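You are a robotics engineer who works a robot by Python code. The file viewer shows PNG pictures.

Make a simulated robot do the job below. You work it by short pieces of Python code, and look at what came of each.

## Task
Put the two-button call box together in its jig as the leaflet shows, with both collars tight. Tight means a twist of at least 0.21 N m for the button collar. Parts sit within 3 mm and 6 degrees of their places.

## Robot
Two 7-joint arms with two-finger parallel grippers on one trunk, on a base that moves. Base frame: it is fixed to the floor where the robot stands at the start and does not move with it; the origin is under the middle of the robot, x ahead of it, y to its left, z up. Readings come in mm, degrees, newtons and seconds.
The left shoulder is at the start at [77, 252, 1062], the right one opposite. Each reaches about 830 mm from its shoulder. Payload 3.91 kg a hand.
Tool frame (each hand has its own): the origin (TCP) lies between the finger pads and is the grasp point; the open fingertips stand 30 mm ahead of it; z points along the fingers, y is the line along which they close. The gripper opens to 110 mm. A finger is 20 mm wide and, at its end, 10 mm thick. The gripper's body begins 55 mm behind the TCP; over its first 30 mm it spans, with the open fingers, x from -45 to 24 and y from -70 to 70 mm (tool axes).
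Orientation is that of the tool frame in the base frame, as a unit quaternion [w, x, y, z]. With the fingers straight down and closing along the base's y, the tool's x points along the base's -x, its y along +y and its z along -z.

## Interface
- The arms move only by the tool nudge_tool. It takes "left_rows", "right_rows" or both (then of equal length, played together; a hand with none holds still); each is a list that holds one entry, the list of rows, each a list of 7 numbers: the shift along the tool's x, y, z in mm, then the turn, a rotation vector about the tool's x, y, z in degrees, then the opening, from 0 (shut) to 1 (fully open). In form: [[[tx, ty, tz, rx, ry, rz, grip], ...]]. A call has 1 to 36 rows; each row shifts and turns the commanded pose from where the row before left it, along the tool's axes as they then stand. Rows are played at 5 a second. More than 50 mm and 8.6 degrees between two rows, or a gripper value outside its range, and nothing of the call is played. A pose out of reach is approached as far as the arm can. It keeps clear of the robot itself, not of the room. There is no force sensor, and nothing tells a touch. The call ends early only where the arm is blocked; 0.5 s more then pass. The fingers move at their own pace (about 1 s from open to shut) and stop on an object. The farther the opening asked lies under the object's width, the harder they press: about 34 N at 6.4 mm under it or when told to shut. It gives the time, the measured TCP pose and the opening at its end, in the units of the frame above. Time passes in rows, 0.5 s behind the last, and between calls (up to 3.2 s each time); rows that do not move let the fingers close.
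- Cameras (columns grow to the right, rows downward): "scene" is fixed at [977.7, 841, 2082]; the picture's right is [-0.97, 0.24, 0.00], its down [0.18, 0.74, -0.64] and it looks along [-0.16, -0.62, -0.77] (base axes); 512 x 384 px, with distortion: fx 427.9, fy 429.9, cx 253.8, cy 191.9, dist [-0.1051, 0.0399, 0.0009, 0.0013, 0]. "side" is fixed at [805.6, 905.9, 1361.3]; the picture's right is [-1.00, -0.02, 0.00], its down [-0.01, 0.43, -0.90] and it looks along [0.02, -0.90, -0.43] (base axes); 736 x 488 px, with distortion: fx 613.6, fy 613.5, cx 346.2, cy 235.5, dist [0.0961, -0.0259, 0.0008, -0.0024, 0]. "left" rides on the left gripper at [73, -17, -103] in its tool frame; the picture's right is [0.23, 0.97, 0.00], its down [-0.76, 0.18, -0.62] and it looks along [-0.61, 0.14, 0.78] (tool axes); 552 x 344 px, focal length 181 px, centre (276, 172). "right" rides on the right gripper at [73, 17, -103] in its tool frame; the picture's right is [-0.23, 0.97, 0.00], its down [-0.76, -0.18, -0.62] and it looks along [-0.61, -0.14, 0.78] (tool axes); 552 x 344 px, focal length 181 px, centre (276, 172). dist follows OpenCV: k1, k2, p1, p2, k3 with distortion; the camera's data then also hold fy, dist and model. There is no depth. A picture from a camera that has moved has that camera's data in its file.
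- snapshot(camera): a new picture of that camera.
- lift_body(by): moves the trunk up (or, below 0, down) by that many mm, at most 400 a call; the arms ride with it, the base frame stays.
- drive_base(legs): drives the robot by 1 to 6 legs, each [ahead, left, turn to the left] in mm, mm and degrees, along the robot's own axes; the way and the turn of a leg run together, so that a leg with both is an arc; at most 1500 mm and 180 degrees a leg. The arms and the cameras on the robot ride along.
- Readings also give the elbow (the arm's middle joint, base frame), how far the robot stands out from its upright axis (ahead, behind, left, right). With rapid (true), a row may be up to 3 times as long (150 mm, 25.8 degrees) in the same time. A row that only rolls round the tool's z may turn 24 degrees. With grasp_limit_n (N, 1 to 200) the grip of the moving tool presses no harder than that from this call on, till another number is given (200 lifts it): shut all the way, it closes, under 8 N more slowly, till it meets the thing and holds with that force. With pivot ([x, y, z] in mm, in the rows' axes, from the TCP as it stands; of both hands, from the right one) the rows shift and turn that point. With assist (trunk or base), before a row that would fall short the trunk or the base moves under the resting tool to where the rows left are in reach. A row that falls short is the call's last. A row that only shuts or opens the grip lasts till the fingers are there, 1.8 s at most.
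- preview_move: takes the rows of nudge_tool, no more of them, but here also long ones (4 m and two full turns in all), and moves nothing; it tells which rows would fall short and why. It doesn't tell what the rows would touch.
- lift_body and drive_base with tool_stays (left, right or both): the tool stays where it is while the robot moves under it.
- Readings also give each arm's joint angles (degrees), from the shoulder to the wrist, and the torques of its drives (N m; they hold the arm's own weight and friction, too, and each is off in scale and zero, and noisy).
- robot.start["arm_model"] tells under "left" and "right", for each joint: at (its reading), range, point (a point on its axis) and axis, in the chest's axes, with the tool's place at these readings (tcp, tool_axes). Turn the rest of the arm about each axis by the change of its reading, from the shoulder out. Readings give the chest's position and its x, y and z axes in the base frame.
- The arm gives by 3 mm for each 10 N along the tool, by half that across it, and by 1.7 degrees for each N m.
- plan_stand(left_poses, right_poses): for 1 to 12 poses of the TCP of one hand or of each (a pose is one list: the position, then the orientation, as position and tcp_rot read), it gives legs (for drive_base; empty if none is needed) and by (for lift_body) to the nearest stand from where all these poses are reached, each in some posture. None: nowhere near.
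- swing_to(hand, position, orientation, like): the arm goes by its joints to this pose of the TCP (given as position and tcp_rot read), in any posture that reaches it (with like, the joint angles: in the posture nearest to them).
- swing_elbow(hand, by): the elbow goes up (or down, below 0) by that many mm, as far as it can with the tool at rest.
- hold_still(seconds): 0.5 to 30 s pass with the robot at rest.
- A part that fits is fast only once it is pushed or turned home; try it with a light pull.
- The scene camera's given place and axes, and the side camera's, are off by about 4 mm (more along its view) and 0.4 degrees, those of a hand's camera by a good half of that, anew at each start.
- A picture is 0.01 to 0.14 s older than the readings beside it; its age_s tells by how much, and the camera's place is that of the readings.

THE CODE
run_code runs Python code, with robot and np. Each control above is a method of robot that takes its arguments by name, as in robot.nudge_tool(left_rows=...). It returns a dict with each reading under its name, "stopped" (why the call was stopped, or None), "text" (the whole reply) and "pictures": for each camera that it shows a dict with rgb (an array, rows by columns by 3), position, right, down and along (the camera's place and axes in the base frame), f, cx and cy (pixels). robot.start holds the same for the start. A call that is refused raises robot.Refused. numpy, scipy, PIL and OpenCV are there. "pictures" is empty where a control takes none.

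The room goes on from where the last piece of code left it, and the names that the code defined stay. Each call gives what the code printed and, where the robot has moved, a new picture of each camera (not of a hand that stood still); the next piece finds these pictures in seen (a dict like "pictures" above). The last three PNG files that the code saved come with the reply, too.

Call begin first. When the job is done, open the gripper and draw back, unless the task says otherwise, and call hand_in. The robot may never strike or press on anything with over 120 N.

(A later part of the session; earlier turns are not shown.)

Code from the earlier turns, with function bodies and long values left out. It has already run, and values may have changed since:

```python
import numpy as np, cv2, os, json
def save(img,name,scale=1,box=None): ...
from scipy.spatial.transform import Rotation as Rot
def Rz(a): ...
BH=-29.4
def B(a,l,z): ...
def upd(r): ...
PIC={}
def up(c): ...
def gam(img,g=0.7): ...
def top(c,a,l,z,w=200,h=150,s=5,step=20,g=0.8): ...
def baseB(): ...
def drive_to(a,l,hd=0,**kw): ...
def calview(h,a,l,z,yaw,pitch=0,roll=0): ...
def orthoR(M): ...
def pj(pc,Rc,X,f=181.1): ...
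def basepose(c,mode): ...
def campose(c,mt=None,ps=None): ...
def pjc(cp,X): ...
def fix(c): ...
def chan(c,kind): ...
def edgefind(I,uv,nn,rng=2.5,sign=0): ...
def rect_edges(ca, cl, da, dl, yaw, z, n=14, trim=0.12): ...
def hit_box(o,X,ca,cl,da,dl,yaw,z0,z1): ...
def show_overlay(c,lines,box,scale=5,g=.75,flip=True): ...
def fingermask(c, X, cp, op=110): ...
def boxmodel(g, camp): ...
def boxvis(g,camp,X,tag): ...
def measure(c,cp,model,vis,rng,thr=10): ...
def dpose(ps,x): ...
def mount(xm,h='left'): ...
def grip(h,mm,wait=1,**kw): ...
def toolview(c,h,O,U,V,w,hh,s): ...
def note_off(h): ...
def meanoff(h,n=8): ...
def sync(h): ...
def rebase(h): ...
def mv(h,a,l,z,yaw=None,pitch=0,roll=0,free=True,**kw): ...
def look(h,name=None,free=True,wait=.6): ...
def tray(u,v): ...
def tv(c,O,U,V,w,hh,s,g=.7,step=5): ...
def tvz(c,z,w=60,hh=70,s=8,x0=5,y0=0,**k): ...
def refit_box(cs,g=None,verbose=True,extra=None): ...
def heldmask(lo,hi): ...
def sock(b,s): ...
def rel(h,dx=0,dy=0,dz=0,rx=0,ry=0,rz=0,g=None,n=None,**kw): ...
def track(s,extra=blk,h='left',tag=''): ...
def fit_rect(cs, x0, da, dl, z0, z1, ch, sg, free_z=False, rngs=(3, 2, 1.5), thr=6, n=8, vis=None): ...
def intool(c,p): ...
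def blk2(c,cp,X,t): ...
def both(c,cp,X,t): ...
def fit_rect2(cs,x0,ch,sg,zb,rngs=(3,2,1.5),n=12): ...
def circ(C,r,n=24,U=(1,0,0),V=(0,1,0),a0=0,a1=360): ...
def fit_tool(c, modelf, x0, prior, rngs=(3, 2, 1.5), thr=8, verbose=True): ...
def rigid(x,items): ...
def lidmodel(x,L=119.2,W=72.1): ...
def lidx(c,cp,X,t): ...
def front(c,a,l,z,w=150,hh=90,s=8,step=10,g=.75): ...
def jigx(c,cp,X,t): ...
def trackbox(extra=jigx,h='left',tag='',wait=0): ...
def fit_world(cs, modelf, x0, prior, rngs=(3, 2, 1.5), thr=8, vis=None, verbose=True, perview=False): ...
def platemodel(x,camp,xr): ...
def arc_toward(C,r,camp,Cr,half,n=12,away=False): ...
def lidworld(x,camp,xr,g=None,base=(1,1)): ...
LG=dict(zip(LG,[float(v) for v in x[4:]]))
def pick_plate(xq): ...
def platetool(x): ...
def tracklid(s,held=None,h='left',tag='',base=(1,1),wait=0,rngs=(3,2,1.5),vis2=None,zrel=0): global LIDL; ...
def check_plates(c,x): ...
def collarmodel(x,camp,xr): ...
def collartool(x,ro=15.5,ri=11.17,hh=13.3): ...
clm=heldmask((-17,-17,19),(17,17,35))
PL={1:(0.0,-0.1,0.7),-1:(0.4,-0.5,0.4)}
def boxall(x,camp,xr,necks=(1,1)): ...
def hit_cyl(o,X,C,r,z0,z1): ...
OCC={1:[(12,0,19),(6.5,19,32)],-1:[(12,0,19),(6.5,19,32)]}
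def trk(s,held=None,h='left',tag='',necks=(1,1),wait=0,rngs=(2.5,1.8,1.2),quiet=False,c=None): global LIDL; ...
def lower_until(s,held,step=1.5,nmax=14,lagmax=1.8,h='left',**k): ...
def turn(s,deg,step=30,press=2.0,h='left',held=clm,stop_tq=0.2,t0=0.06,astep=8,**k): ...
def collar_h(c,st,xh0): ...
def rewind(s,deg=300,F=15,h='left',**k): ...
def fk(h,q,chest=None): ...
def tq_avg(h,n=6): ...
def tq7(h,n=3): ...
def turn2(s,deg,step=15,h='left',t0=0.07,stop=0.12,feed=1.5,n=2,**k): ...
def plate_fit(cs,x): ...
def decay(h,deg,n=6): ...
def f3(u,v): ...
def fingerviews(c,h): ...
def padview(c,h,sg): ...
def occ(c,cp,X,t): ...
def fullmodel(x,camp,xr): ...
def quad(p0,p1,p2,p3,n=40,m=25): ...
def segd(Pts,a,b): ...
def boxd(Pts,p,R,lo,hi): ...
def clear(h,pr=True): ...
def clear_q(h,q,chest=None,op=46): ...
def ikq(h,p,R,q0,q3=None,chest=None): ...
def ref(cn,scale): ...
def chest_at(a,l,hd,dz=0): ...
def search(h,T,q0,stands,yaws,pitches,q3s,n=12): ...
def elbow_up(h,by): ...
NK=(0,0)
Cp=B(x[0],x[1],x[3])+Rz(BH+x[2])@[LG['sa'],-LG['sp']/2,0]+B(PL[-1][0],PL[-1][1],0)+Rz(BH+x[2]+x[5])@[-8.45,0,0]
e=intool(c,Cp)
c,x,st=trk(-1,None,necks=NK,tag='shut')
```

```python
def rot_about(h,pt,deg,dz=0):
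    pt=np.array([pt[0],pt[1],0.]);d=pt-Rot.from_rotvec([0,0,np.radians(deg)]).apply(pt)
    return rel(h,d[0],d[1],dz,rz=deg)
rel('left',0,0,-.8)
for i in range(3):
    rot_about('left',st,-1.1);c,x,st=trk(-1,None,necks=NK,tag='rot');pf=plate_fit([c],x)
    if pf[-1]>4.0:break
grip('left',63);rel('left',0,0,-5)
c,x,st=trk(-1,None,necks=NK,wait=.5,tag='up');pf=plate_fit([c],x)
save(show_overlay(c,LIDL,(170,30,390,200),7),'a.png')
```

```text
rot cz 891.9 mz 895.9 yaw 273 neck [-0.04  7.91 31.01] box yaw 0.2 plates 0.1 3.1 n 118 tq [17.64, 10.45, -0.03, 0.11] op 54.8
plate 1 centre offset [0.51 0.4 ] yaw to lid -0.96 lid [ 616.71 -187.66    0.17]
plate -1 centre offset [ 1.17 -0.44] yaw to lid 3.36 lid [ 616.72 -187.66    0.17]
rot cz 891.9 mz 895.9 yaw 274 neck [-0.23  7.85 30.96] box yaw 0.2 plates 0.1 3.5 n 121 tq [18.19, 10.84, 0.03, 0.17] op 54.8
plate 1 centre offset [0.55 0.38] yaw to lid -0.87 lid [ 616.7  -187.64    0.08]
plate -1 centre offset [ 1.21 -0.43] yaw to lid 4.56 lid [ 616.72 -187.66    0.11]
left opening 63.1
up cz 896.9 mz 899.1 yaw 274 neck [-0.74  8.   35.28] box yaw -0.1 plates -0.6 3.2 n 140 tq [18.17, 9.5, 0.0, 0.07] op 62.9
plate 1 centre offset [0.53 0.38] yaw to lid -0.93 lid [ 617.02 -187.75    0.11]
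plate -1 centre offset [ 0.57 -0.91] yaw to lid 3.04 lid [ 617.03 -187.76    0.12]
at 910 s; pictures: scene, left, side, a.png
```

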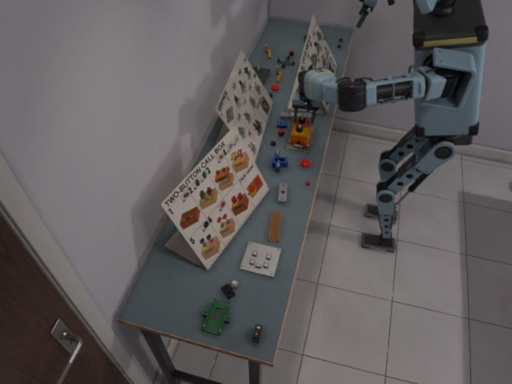

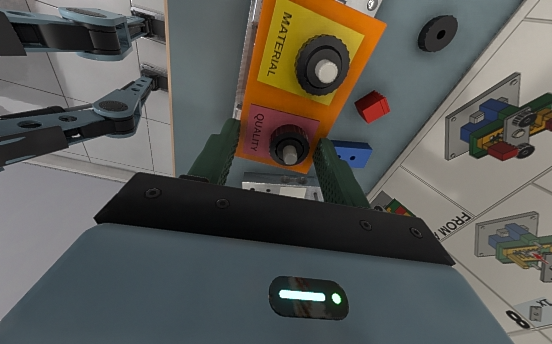

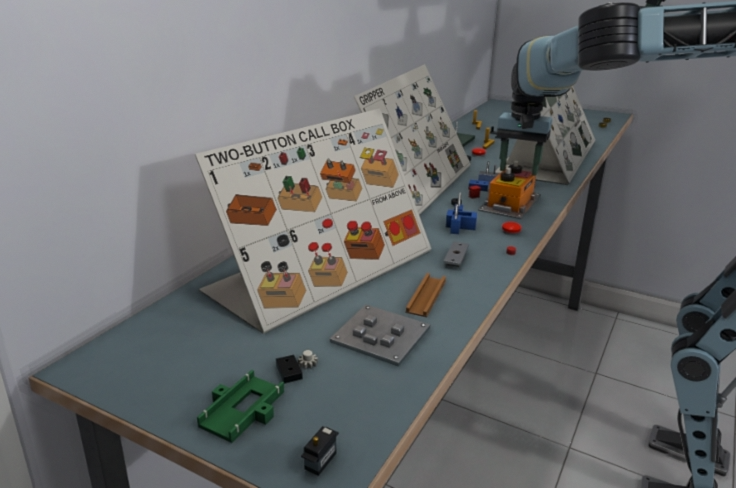

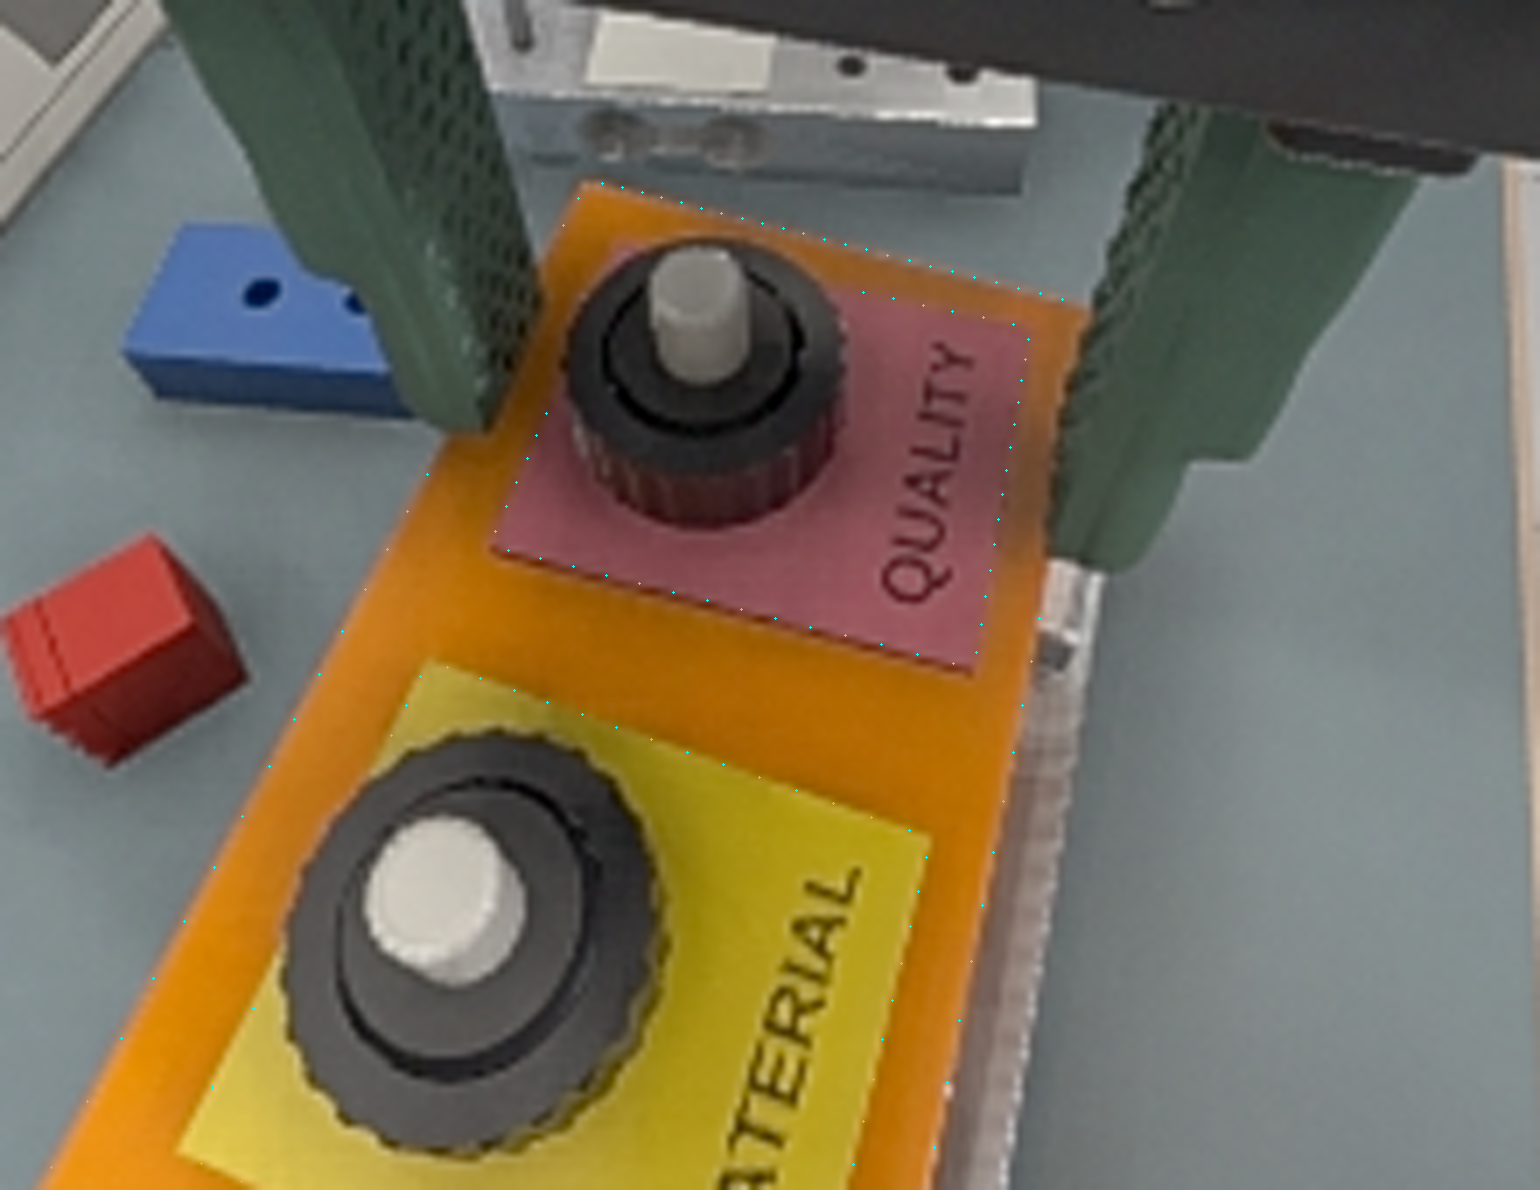

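```python
PL[-1]=(.6,-.4,3.1)
rel('left',st[0]-.2,st[1]-.1,st[2]-36.6,rz=4);grip('left',40)
c,x,st=trk(-1,clm,necks=NK,wait=.5,tag='open');xh=collar_h(c,st,[st[0],st[1],20,0,0,0])
rel('left',st[0]-.2,st[1]-.1,0)
grip('left',0,grasp_limit_n=15);upd(robot.hold_still(seconds=.5))
c,x,st=trk(-1,clm,necks=NK,tag='shut');xh=collar_h(c,st,xh)
rel('left',0,0,1.2)
c,x,st=turn2(-1,300,step=60,n=1,stop=.17,necks=NK)
xh=collar_h(c,st,[.4,.15,20,0,0,0])
```

```text
left opening 41.8
open cz 898.2 mz 900.2 yaw 270 neck [ 0.74 -0.07 36.98] box yaw 0.1 plates -0.7 3.2 n 102 tq [18.39, 10.47, 0.06, 0.14] op 44.4
   collar in tool [ 0.43  0.18 20.25] top above lid 16.73
left opening 31.3
shut cz 898.2 mz 902.2 yaw 270 neck [-0.1  -0.12 36.98] box yaw -0.0 plates -0.3 3.1 n 116 tq [18.57, 10.19, 0.01, 0.07] op 31.3
   collar in tool [-0.56  0.1  20.6 ] top above lid 16.39
dT -0.01 cz 896.7 mz 901.9 yaw 210 neck [-0.25  0.22 36.76] box yaw 0.5 plates -1.2 2.3 n 147 tq [16.92, 9.87, -0.12, 0.06] op 31.3
dT -0.01 cz 896.5 mz 901.7 yaw 150 neck [-0.08  0.22 36.59] box yaw 0.4 plates -0.9 4.5 n 91 tq [16.94, 9.08, 0.04, 0.06] op 31.3
dT -0.04 cz 896.2 mz 900.0 yaw 90 neck [ 0.21 -0.32 35.35] box yaw -0.1 plates -1.1 0.4 n 63 tq [17.03, 10.08, -0.11, 0.03] op 31.3
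dT 0.03 cz 896.0 mz 899.8 yaw 30 neck [ 0.29  0.13 36.01] box yaw -0.2 plates -1.6 0.9 n 114 tq [16.83, 10.04, -0.06, 0.1] op 31.3
dT -0.08 cz 895.7 mz 899.6 yaw 330 neck [ 0.06 -0.18 35.81] box yaw -0.3 plates -0.8 2.3 n 127 tq [18.7, 11.1, 0.13, -0.01] op 31.3
   collar in tool [-0.71  0.11 21.25] top above lid 14.56
at 929 s; pictures: scene, left, side
```

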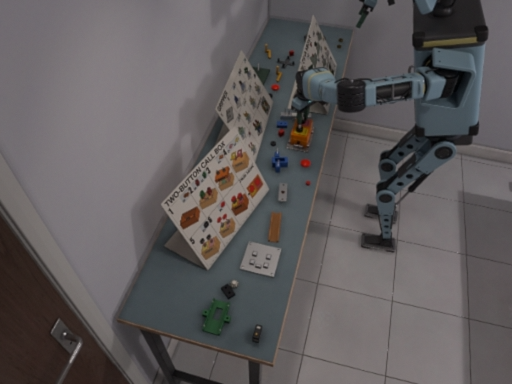

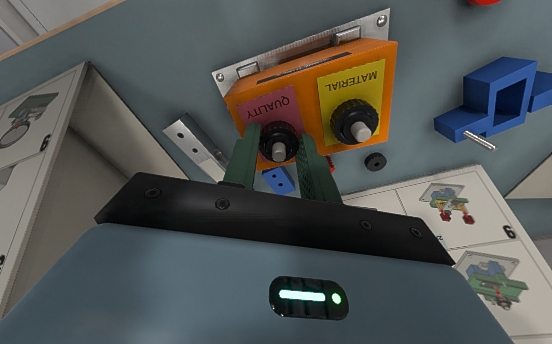

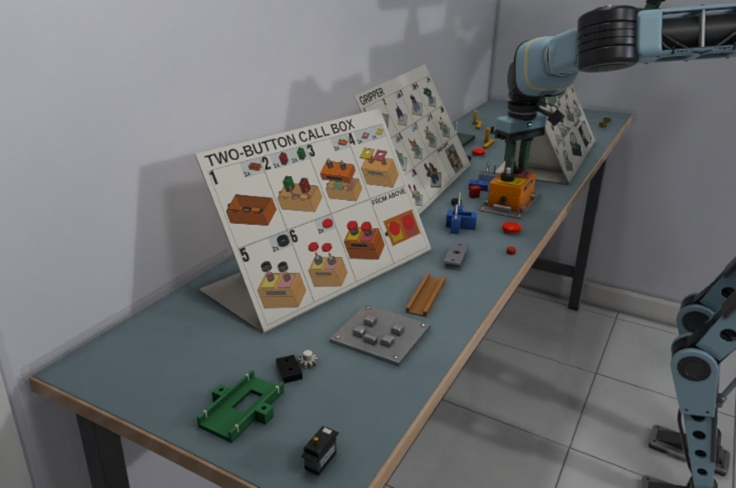

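```python
c,x,st=rewind(-1,300,F=24,necks=NK)
rel('left',0,0,1.5);c,x,st=trk(-1,clm,necks=NK,tag='pre')
LOGT=[]
def step_turn(s,deg,necks=(0,0)):
    r=rel('left',0,0,1.5*deg/360,rz=deg,astep=5);t=r['left_joint torques'][6]-.06
    c,x,st=trk(s,clm,tag='T %.2f'%t,necks=necks);LOGT.append(t);return t,c,x,st
for i in range(20):
    t,c,x,st=step_turn(-1,12)
    if t<-.14: break
```

```text
left opening 40.3
open cz 896.7 mz 901.2 yaw 270 neck [ 0.27 -0.03 37.05] box yaw -0.1 plates -0.1 2.7 n 104 tq [18.07, 10.3, 0.05, 0.01] op 40.3
   collar in tool [-0.05  0.26 21.32] top above lid 15.72
left opening 31.0
shut cz 896.7 mz 901.1 yaw 270 neck [ 0.25 -0.19 36.89] box yaw -0.1 plates -0.7 2.7 n 107 tq [18.29, 9.82, 0.01, 0.06] op 31.0
   collar in tool [-0.02  0.13 21.18] top above lid 15.71
pre cz 895.2 mz 901.0 yaw 270 neck [ 0.27 -0.2  36.83] box yaw -0.1 plates -0.8 2.7 n 105 tq [16.36, 8.94, -0.2, 0.1] op 31.0
T -0.04 cz 895.2 mz 901.0 yaw 258 neck [-0.32  0.   36.67] box yaw -0.3 plates -1.0 4.5 n 105 tq [16.27, 8.83, 0.0, 0.02] op 31.0
T 0.06 cz 895.1 mz 900.9 yaw 246 neck [-0.27  0.19 37.09] box yaw -0.1 plates -1.1 4.1 n 112 tq [16.13, 9.64, -0.12, 0.12] op 31.0
T -0.06 cz 895.1 mz 900.9 yaw 234 neck [ 0.3  -0.16 36.92] box yaw -0.4 plates 0.4 3.7 n 117 tq [18.1, 9.42, -0.04, 0.0] op 31.0
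T -0.01 cz 895.0 mz 900.9 yaw 222 neck [ 0.4  -0.16 37.28] box yaw 0.1 plates -0.1 3.8 n 126 tq [17.14, 9.35, 0.11, 0.05] op 31.0
T 0.05 cz 895.0 mz 900.8 yaw 210 neck [-0.21 -0.29 36.98] box yaw -0.4 plates -0.4 3.2 n 146 tq [15.8, 9.15, 0.1, 0.11] op 31.0
T 0.00 cz 894.9 mz 900.7 yaw 198 neck [-0.    0.13 36.59] box yaw 0.1 plates -1.1 2.0 n 150 tq [16.72, 9.14, -0.17, 0.06] op 31.0
T -0.01 cz 894.9 mz 900.7 yaw 186 neck [ 0.15  0.1  36.44] box yaw 0.1 plates -1.2 2.3 n 146 tq [16.46, 8.86, -0.29, 0.05] op 31.0
T 0.01 cz 894.8 mz 900.7 yaw 174 neck [ 0.14  0.12 36.5 ] box yaw 0.0 plates -1.1 2.5 n 129 tq [16.97, 10.0, 0.02, 0.07] op 31.0
T -0.12 cz 894.8 mz 902.2 yaw 162 neck [ 0.24  0.1  36.37] box yaw -0.0 plates -1.0 2.8 n 107 tq [17.56, 8.51, 0.05, -0.06] op 31.0
T -0.07 cz 894.7 mz 902.2 yaw 150 neck [ 0.1   0.19 36.43] box yaw -0.0 plates -0.5 4.7 n 91 tq [18.16, 8.87, 0.07, -0.01] op 31.0
T -0.02 cz 894.7 mz 902.1 yaw 138 neck [ 0.67  0.29 36.  ] box yaw -0.0 plates -1.0 -0.9 n 82 tq [16.22, 9.16, -0.09, 0.04] op 31.0
T -0.04 cz 894.6 mz 902.1 yaw 126 neck [ 0.72 -0.2  34.45] box yaw -0.1 plates -0.5 1.6 n 86 tq [16.91, 9.71, -0.05, 0.02] op 30.9
T -0.08 cz 894.6 mz 901.9 yaw 114 neck [ 0.48 -0.26 35.71] box yaw -0.8 plates -1.5 0.0 n 73 tq [17.07, 10.05, 0.0, -0.02] op 30.4
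T -0.12 cz 894.5 mz 901.7 yaw 102 neck [ 0.33 -0.07 35.67] box yaw -0.5 plates -1.8 -0.9 n 60 tq [16.6, 9.47, 0.05, -0.06] op 30.2
T -0.21 cz 894.5 mz 901.7 yaw 90 neck [ 0.16 -0.11 35.43] box yaw -0.4 plates -1.4 -0.8 n 62 tq [16.65, 10.0, 0.04, -0.15] op 30.2
at 952 s; pictures: scene, left, side
```

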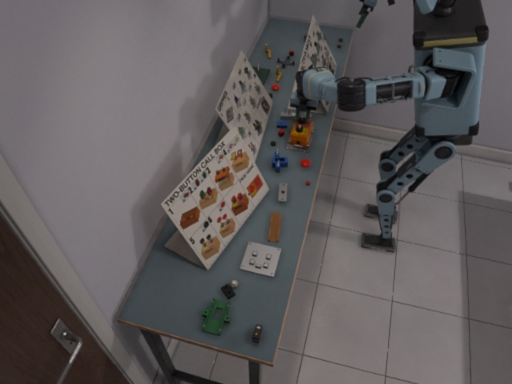

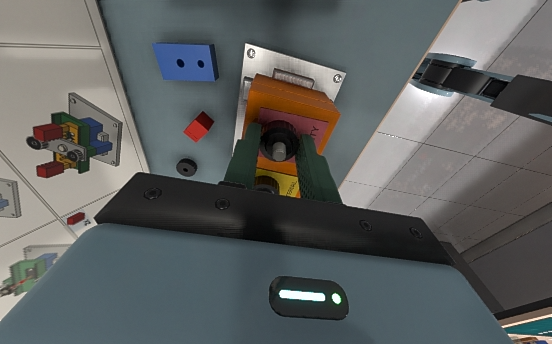

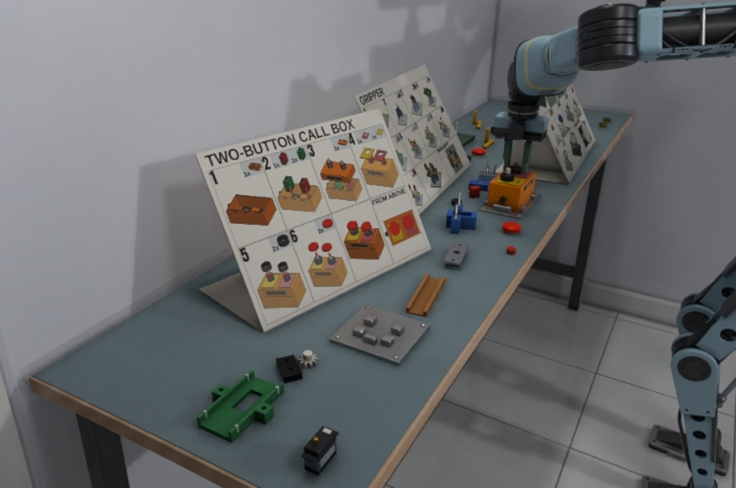

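```python
pf=plate_fit([c],x)
for i in range(8):
    t,c,x,st=step_turn(-1,5)
    if i>=1 and np.mean(LOGT[-2:])<-.33: break
pf=plate_fit([c],x)
save(show_overlay(c,LIDL,(170,30,390,200),7),'a.png')
```

```text
plate 1 centre offset [-0.37  1.01] yaw to lid -5.46 lid [ 616.37 -188.02   -0.75]
plate -1 centre offset [-0.59  0.54] yaw to lid 2.44 lid [ 616.9  -188.02   -1.29]
T -0.22 cz 894.5 mz 901.7 yaw 85 neck [ 0.25 -0.13 35.24] box yaw -1.0 plates -1.4 -1.0 n 62 tq [16.96, 9.65, 0.01, -0.16] op 30.2
T -0.29 cz 894.4 mz 898.6 yaw 80 neck [-0.09 -0.04 35.43] box yaw -0.5 plates -1.3 -0.9 n 64 tq [17.01, 10.12, 0.14, -0.23] op 30.2
T -0.29 cz 894.4 mz 898.6 yaw 75 neck [-0.82  0.05 35.73] box yaw -1.8 plates -1.5 0.7 n 64 tq [16.72, 9.04, 0.03, -0.23] op 30.2
T -0.38 cz 894.4 mz 898.6 yaw 70 neck [-0.34  0.1  35.53] box yaw -0.9 plates -1.1 -0.9 n 64 tq [16.43, 9.28, -0.01, -0.32] op 30.2
plate 1 centre offset [0.53 1.56] yaw to lid -1.46 lid [ 616.71 -187.64   -0.87]
plate -1 centre offset [-0.15  0.75] yaw to lid 1.60 lid [ 616.81 -187.64   -0.98]
at 954 s; pictures: scene, left, side, a.png
```

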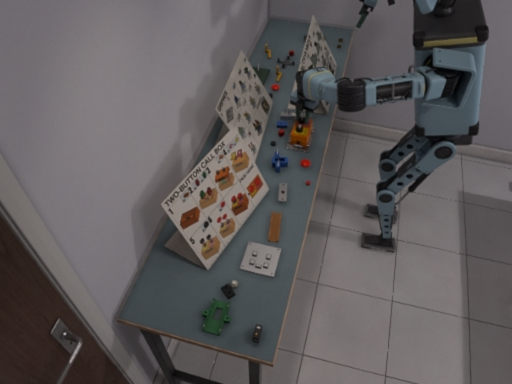

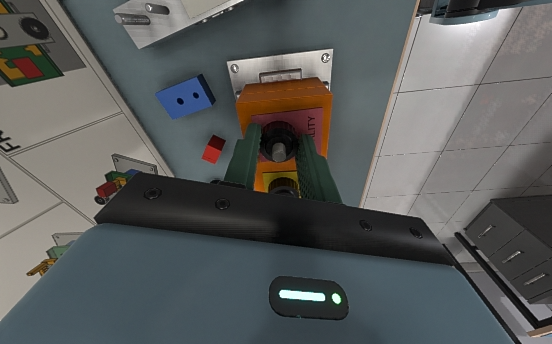

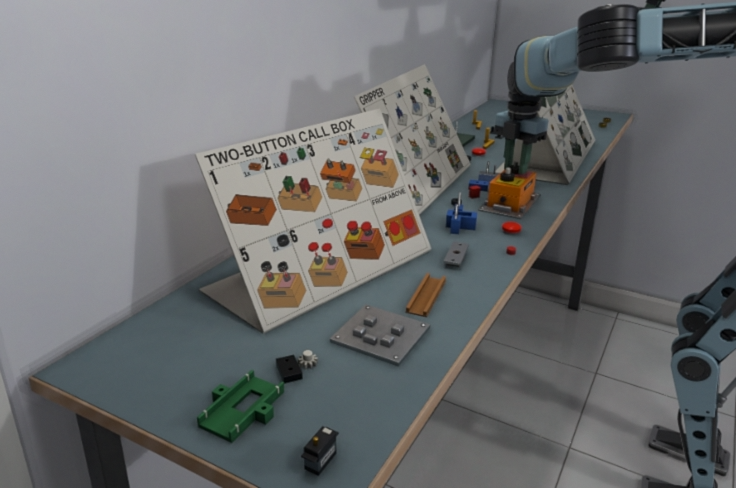

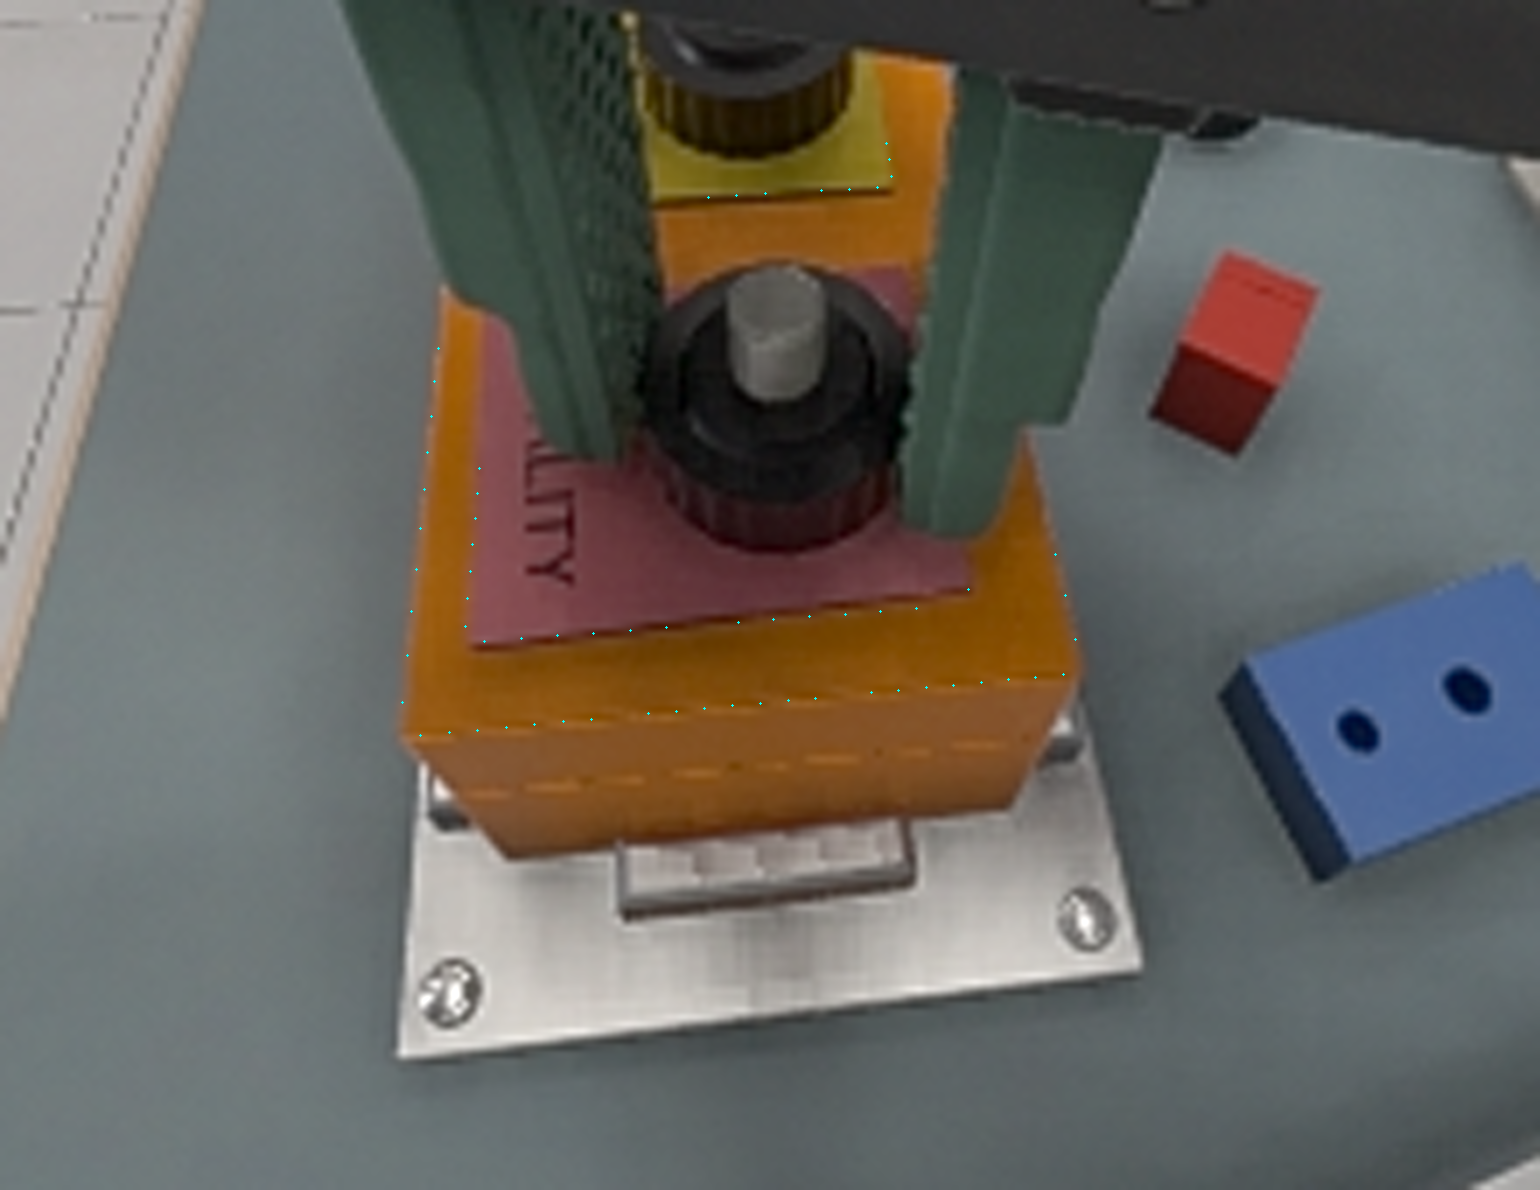

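```python
for i in range(2): t,c,x,st=step_turn(-1,2.5)
T=decay('left',1.5,4)
rel('left',0,0,-.8);grip('left',44);print('free torque',tq7('left',3)-.06)
rel('left',0,0,-45,step=12)
OCC[-1]=[(17,0,16),(12,16,19),(6.5,19,32)]
sync('left');mv('left',622,-185,950,90,0,g=.8);ca=look('left','Pa')
mv('left',640,-185,950,0,0);cb=look('left','Pb')
c,x,st=trk(-1,None,necks=NK,c=cb);pf=plate_fit([ca,cb],x)
save(top(fix(cb),616,-187,865,150,100,9,10),'a.png');save(top(fix(ca),616,-187,865,150,100,9,10),'b.png')
```

```text
T -0.29 cz 894.4 mz 898.6 yaw 68 neck [-0.29  0.03 35.27] box yaw -1.0 plates -0.6 -1.0 n 67 tq [16.62, 10.14, 0.02, -0.23] op 30.2
T -0.39 cz 894.4 mz 898.6 yaw 65 neck [-0.31 -0.09 35.17] box yaw -1.3 plates -1.0 -0.8 n 70 tq [17.21, 9.58, 0.0, -0.33] op 30.2
[0, 0.5, 1.0, 1.5] [-0.38 -0.27 -0.27 -0.18] [-59.6, -59.8, -60.0, -60.1] 30.2
left opening 44.4
free torque 0.03333333333333334
left at [ 621.47 -184.82  947.4 ] err [-0.53  0.18 -2.6 ] rot [-0.1   0.06  0.17] open 88.6 q7 -37.3
left at [ 640.62 -184.59  949.8 ] err [ 0.62  0.41 -0.2 ] rot [ 0.17 -0.19 -0.4 ] open 88.6 q7 -130.5
 cz 949.9 mz 949.6 yaw 360 neck [ 19.27 -31.97  85.74] box yaw -0.5 plates -0.6 -0.2 n 188 tq [18.69, 10.63, 0.09, 0.13] op 88.6
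plate 1 centre offset [0.24 1.08] yaw to lid -0.87 lid [ 615.66 -187.63   -0.47]
plate -1 centre offset [0.53 0.36] yaw to lid 1.09 lid [ 615.58 -187.42   -0.46]
at 965 s; pictures: scene, left, side, a.png, b.png
```

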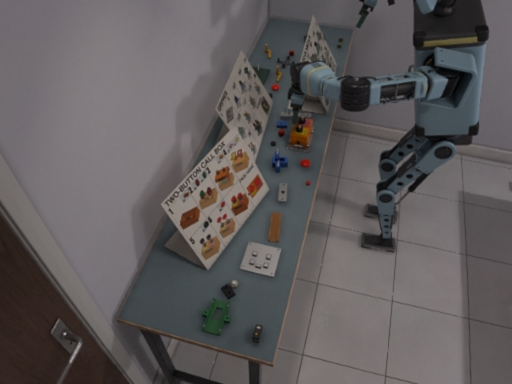

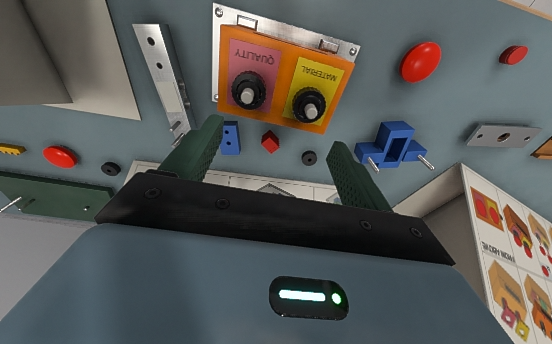

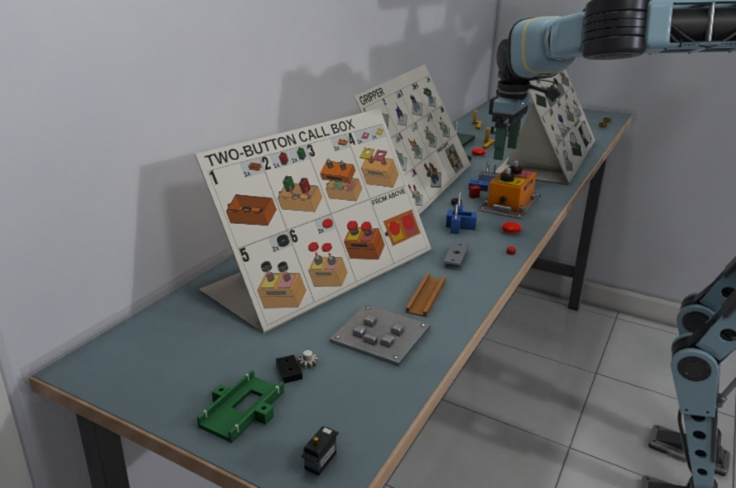

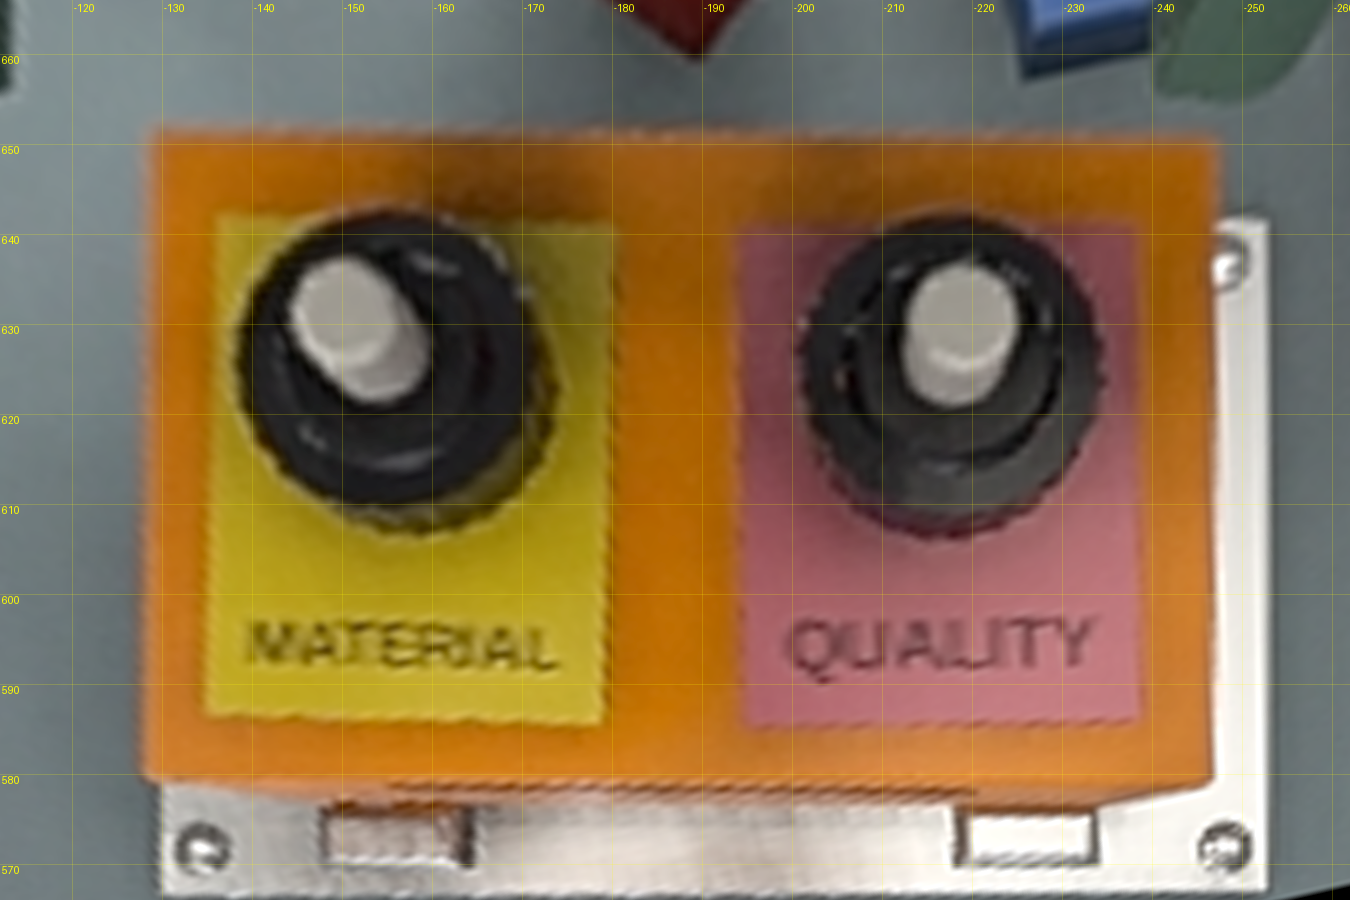

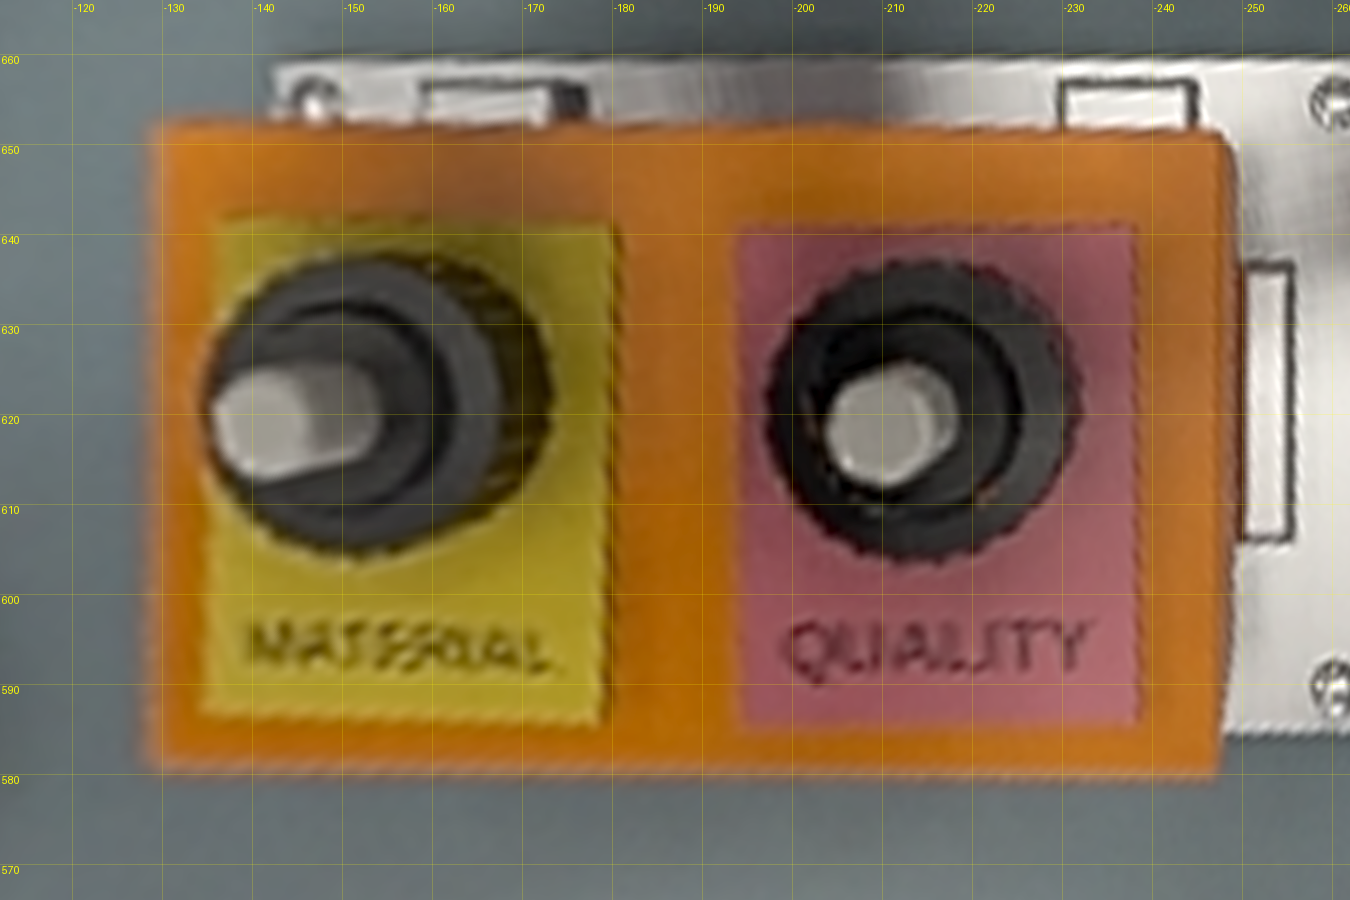

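```python
PL[-1]=(.5,.3,1.1);PL[1]=(.3,.9,-.9)
mv('left',622,-158.3,935,10,0,g=42/110)
c,x,st=trk(1,None,necks=NK,wait=.6)
rel('left',st[0]-.2,st[1]-.1,0);rel('left',0,0,st[2]-45,step=10)
c,x,st=trk(1,None,necks=NK,wait=.6)
rel('left',st[0]-.2,st[1]-.1,st[2]-35.4,step=4)
c,x,st=trk(1,clm,necks=NK,wait=.6);xh=collar_h(c,st,[st[0],st[1],20.5,0,0,0])
rel('left',st[0]-.2,st[1]-.1,0)
grip('left',0,grasp_limit_n=26);upd(robot.hold_still(seconds=.5))
c,x,st=trk(1,clm,necks=NK,tag='shut');rel('left',0,0,1.5);LOGT=[]
for i in range(6):
    t,c,x,st=step_turn(1,2)
    if i>=1 and np.mean(LOGT[-2:])<-.36: break
pf=plate_fit([c],x)
```

```text
left at [ 623.71 -157.85  934.3 ] err [ 1.71  0.45 -0.7 ] rot [ 0.29 -0.14  0.06] open 59.8 q7 -119.9
 cz 934.8 mz 934.6 yaw 10 neck [ 0.17 -0.66 71.26] box yaw -0.6 plates -0.7 1.3 n 162 tq [18.03, 10.68, 0.01, 0.1] op 41.8
 cz 908.6 mz 907.8 yaw 10 neck [ 0.39 -0.39 44.5 ] box yaw -0.4 plates -1.1 1.0 n 145 tq [17.51, 10.25, -0.07, 0.04] op 41.8
 cz 899.5 mz 897.6 yaw 10 neck [-0.    0.75 35.68] box yaw -0.5 plates -1.0 1.2 n 131 tq [17.93, 10.51, 0.01, 0.01] op 41.8
   collar in tool [-0.73  1.13 21.59] top above lid 14.09
left opening 30.4
shut cz 899.5 mz 900.0 yaw 10 neck [ 0.13 -0.08 35.68] box yaw -0.4 plates -1.1 1.0 n 138 tq [18.44, 10.18, -0.14, 0.12] op 30.4
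T -0.29 cz 897.9 mz 899.9 yaw 8 neck [ 0.14 -0.   35.8 ] box yaw -1.0 plates -0.8 1.3 n 137 tq [17.07, 9.18, -0.15, -0.23] op 30.4
T -0.34 cz 897.9 mz 899.8 yaw 6 neck [ 0.19 -0.02 35.59] box yaw -0.9 plates -0.9 1.2 n 132 tq [15.85, 9.64, -0.06, -0.28] op 30.7
T -0.32 cz 897.9 mz 899.7 yaw 4 neck [ 0.2   0.01 35.55] box yaw -1.0 plates -0.9 1.5 n 132 tq [16.53, 9.31, -0.03, -0.26] op 30.8
T -0.28 cz 897.9 mz 899.6 yaw 2 neck [ 0.19 -0.   35.49] box yaw -0.9 plates -1.0 1.4 n 129 tq [15.84, 9.42, -0.16, -0.22] op 30.8
T -0.20 cz 897.9 mz 899.6 yaw 0 neck [ 0.25  0.03 35.36] box yaw -0.9 plates -0.9 1.5 n 126 tq [16.34, 9.85, 0.05, -0.14] op 31.1
T -0.21 cz 897.9 mz 899.5 yaw 358 neck [ 0.23 -0.   35.34] box yaw -0.9 plates -0.9 1.5 n 125 tq [16.17, 9.82, -0.03, -0.15] op 31.1
plate 1 centre offset [0.53 0.74] yaw to lid -1.40 lid [ 615.45 -187.34   -0.73]
plate -1 centre offset [ 0.73 -0.23] yaw to lid 0.93 lid [ 615.47 -187.34   -0.74]
at 976 s; pictures: scene, left, side
```

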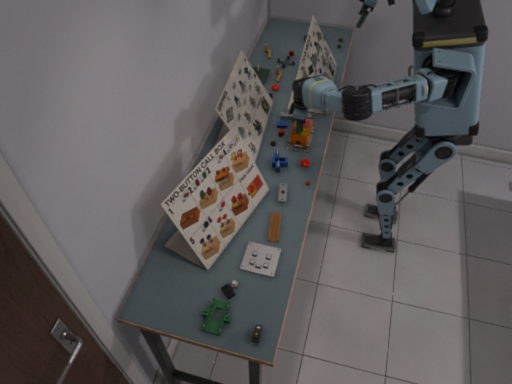

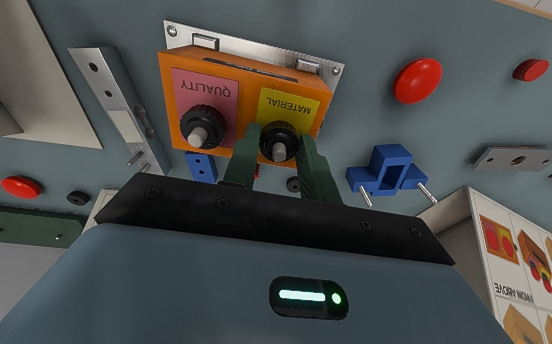

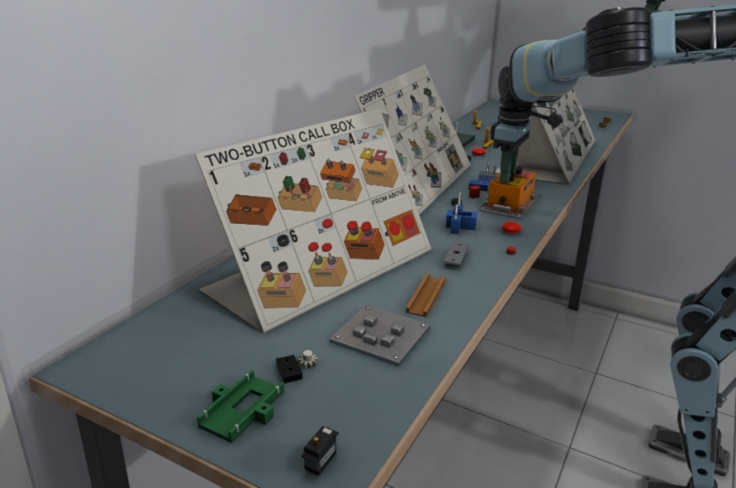

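```python
rel('left',0,0,-1.0);grip('left',44);rel('left',0,0,-50,step=12);sync('left')
mv('left',570,-33,960,0,0,g=58/110);cA=look('left','C1a')
mv('left',570,-33,900,0,0);cB=look('left','C1b')
mv('left',570,-33,900,90,0);cC=look('left','C1c')
mv('left',570,-33,865,0,0);cD=look('left','C1d')
save(np.vstack([np.hstack([top(fix(k),567,-33,807,64,64,11,10) for k in pair]) for pair in((cA,cB),(cC,cD))]),'a.png')
save(gam(PIC['K9']['rgb'],.8),'b.png',12,(135,115,215,185))
```

```text
left opening 43.8
left at [569.21 -34.63 961.3 ] err [-0.79 -1.63  1.3 ] rot [0.22 0.06 0.08] open 57.9 q7 -140.9
left at [570.81 -31.78 900.7 ] err [0.81 1.22 0.7 ] rot [0.3  0.2  0.22] open 57.9 q7 -141.0
left at [569.15 -32.49 902.  ] err [-0.85  0.51  2.  ] rot [0.02 0.26 0.07] open 57.9 q7 -51.2
left at [571.35 -32.74 863.  ] err [ 1.35  0.26 -2.  ] rot [ 0.27  0.31 -0.26] open 57.9 q7 -141.3
at 988 s; pictures: scene, left, side, a.png, b.png
```

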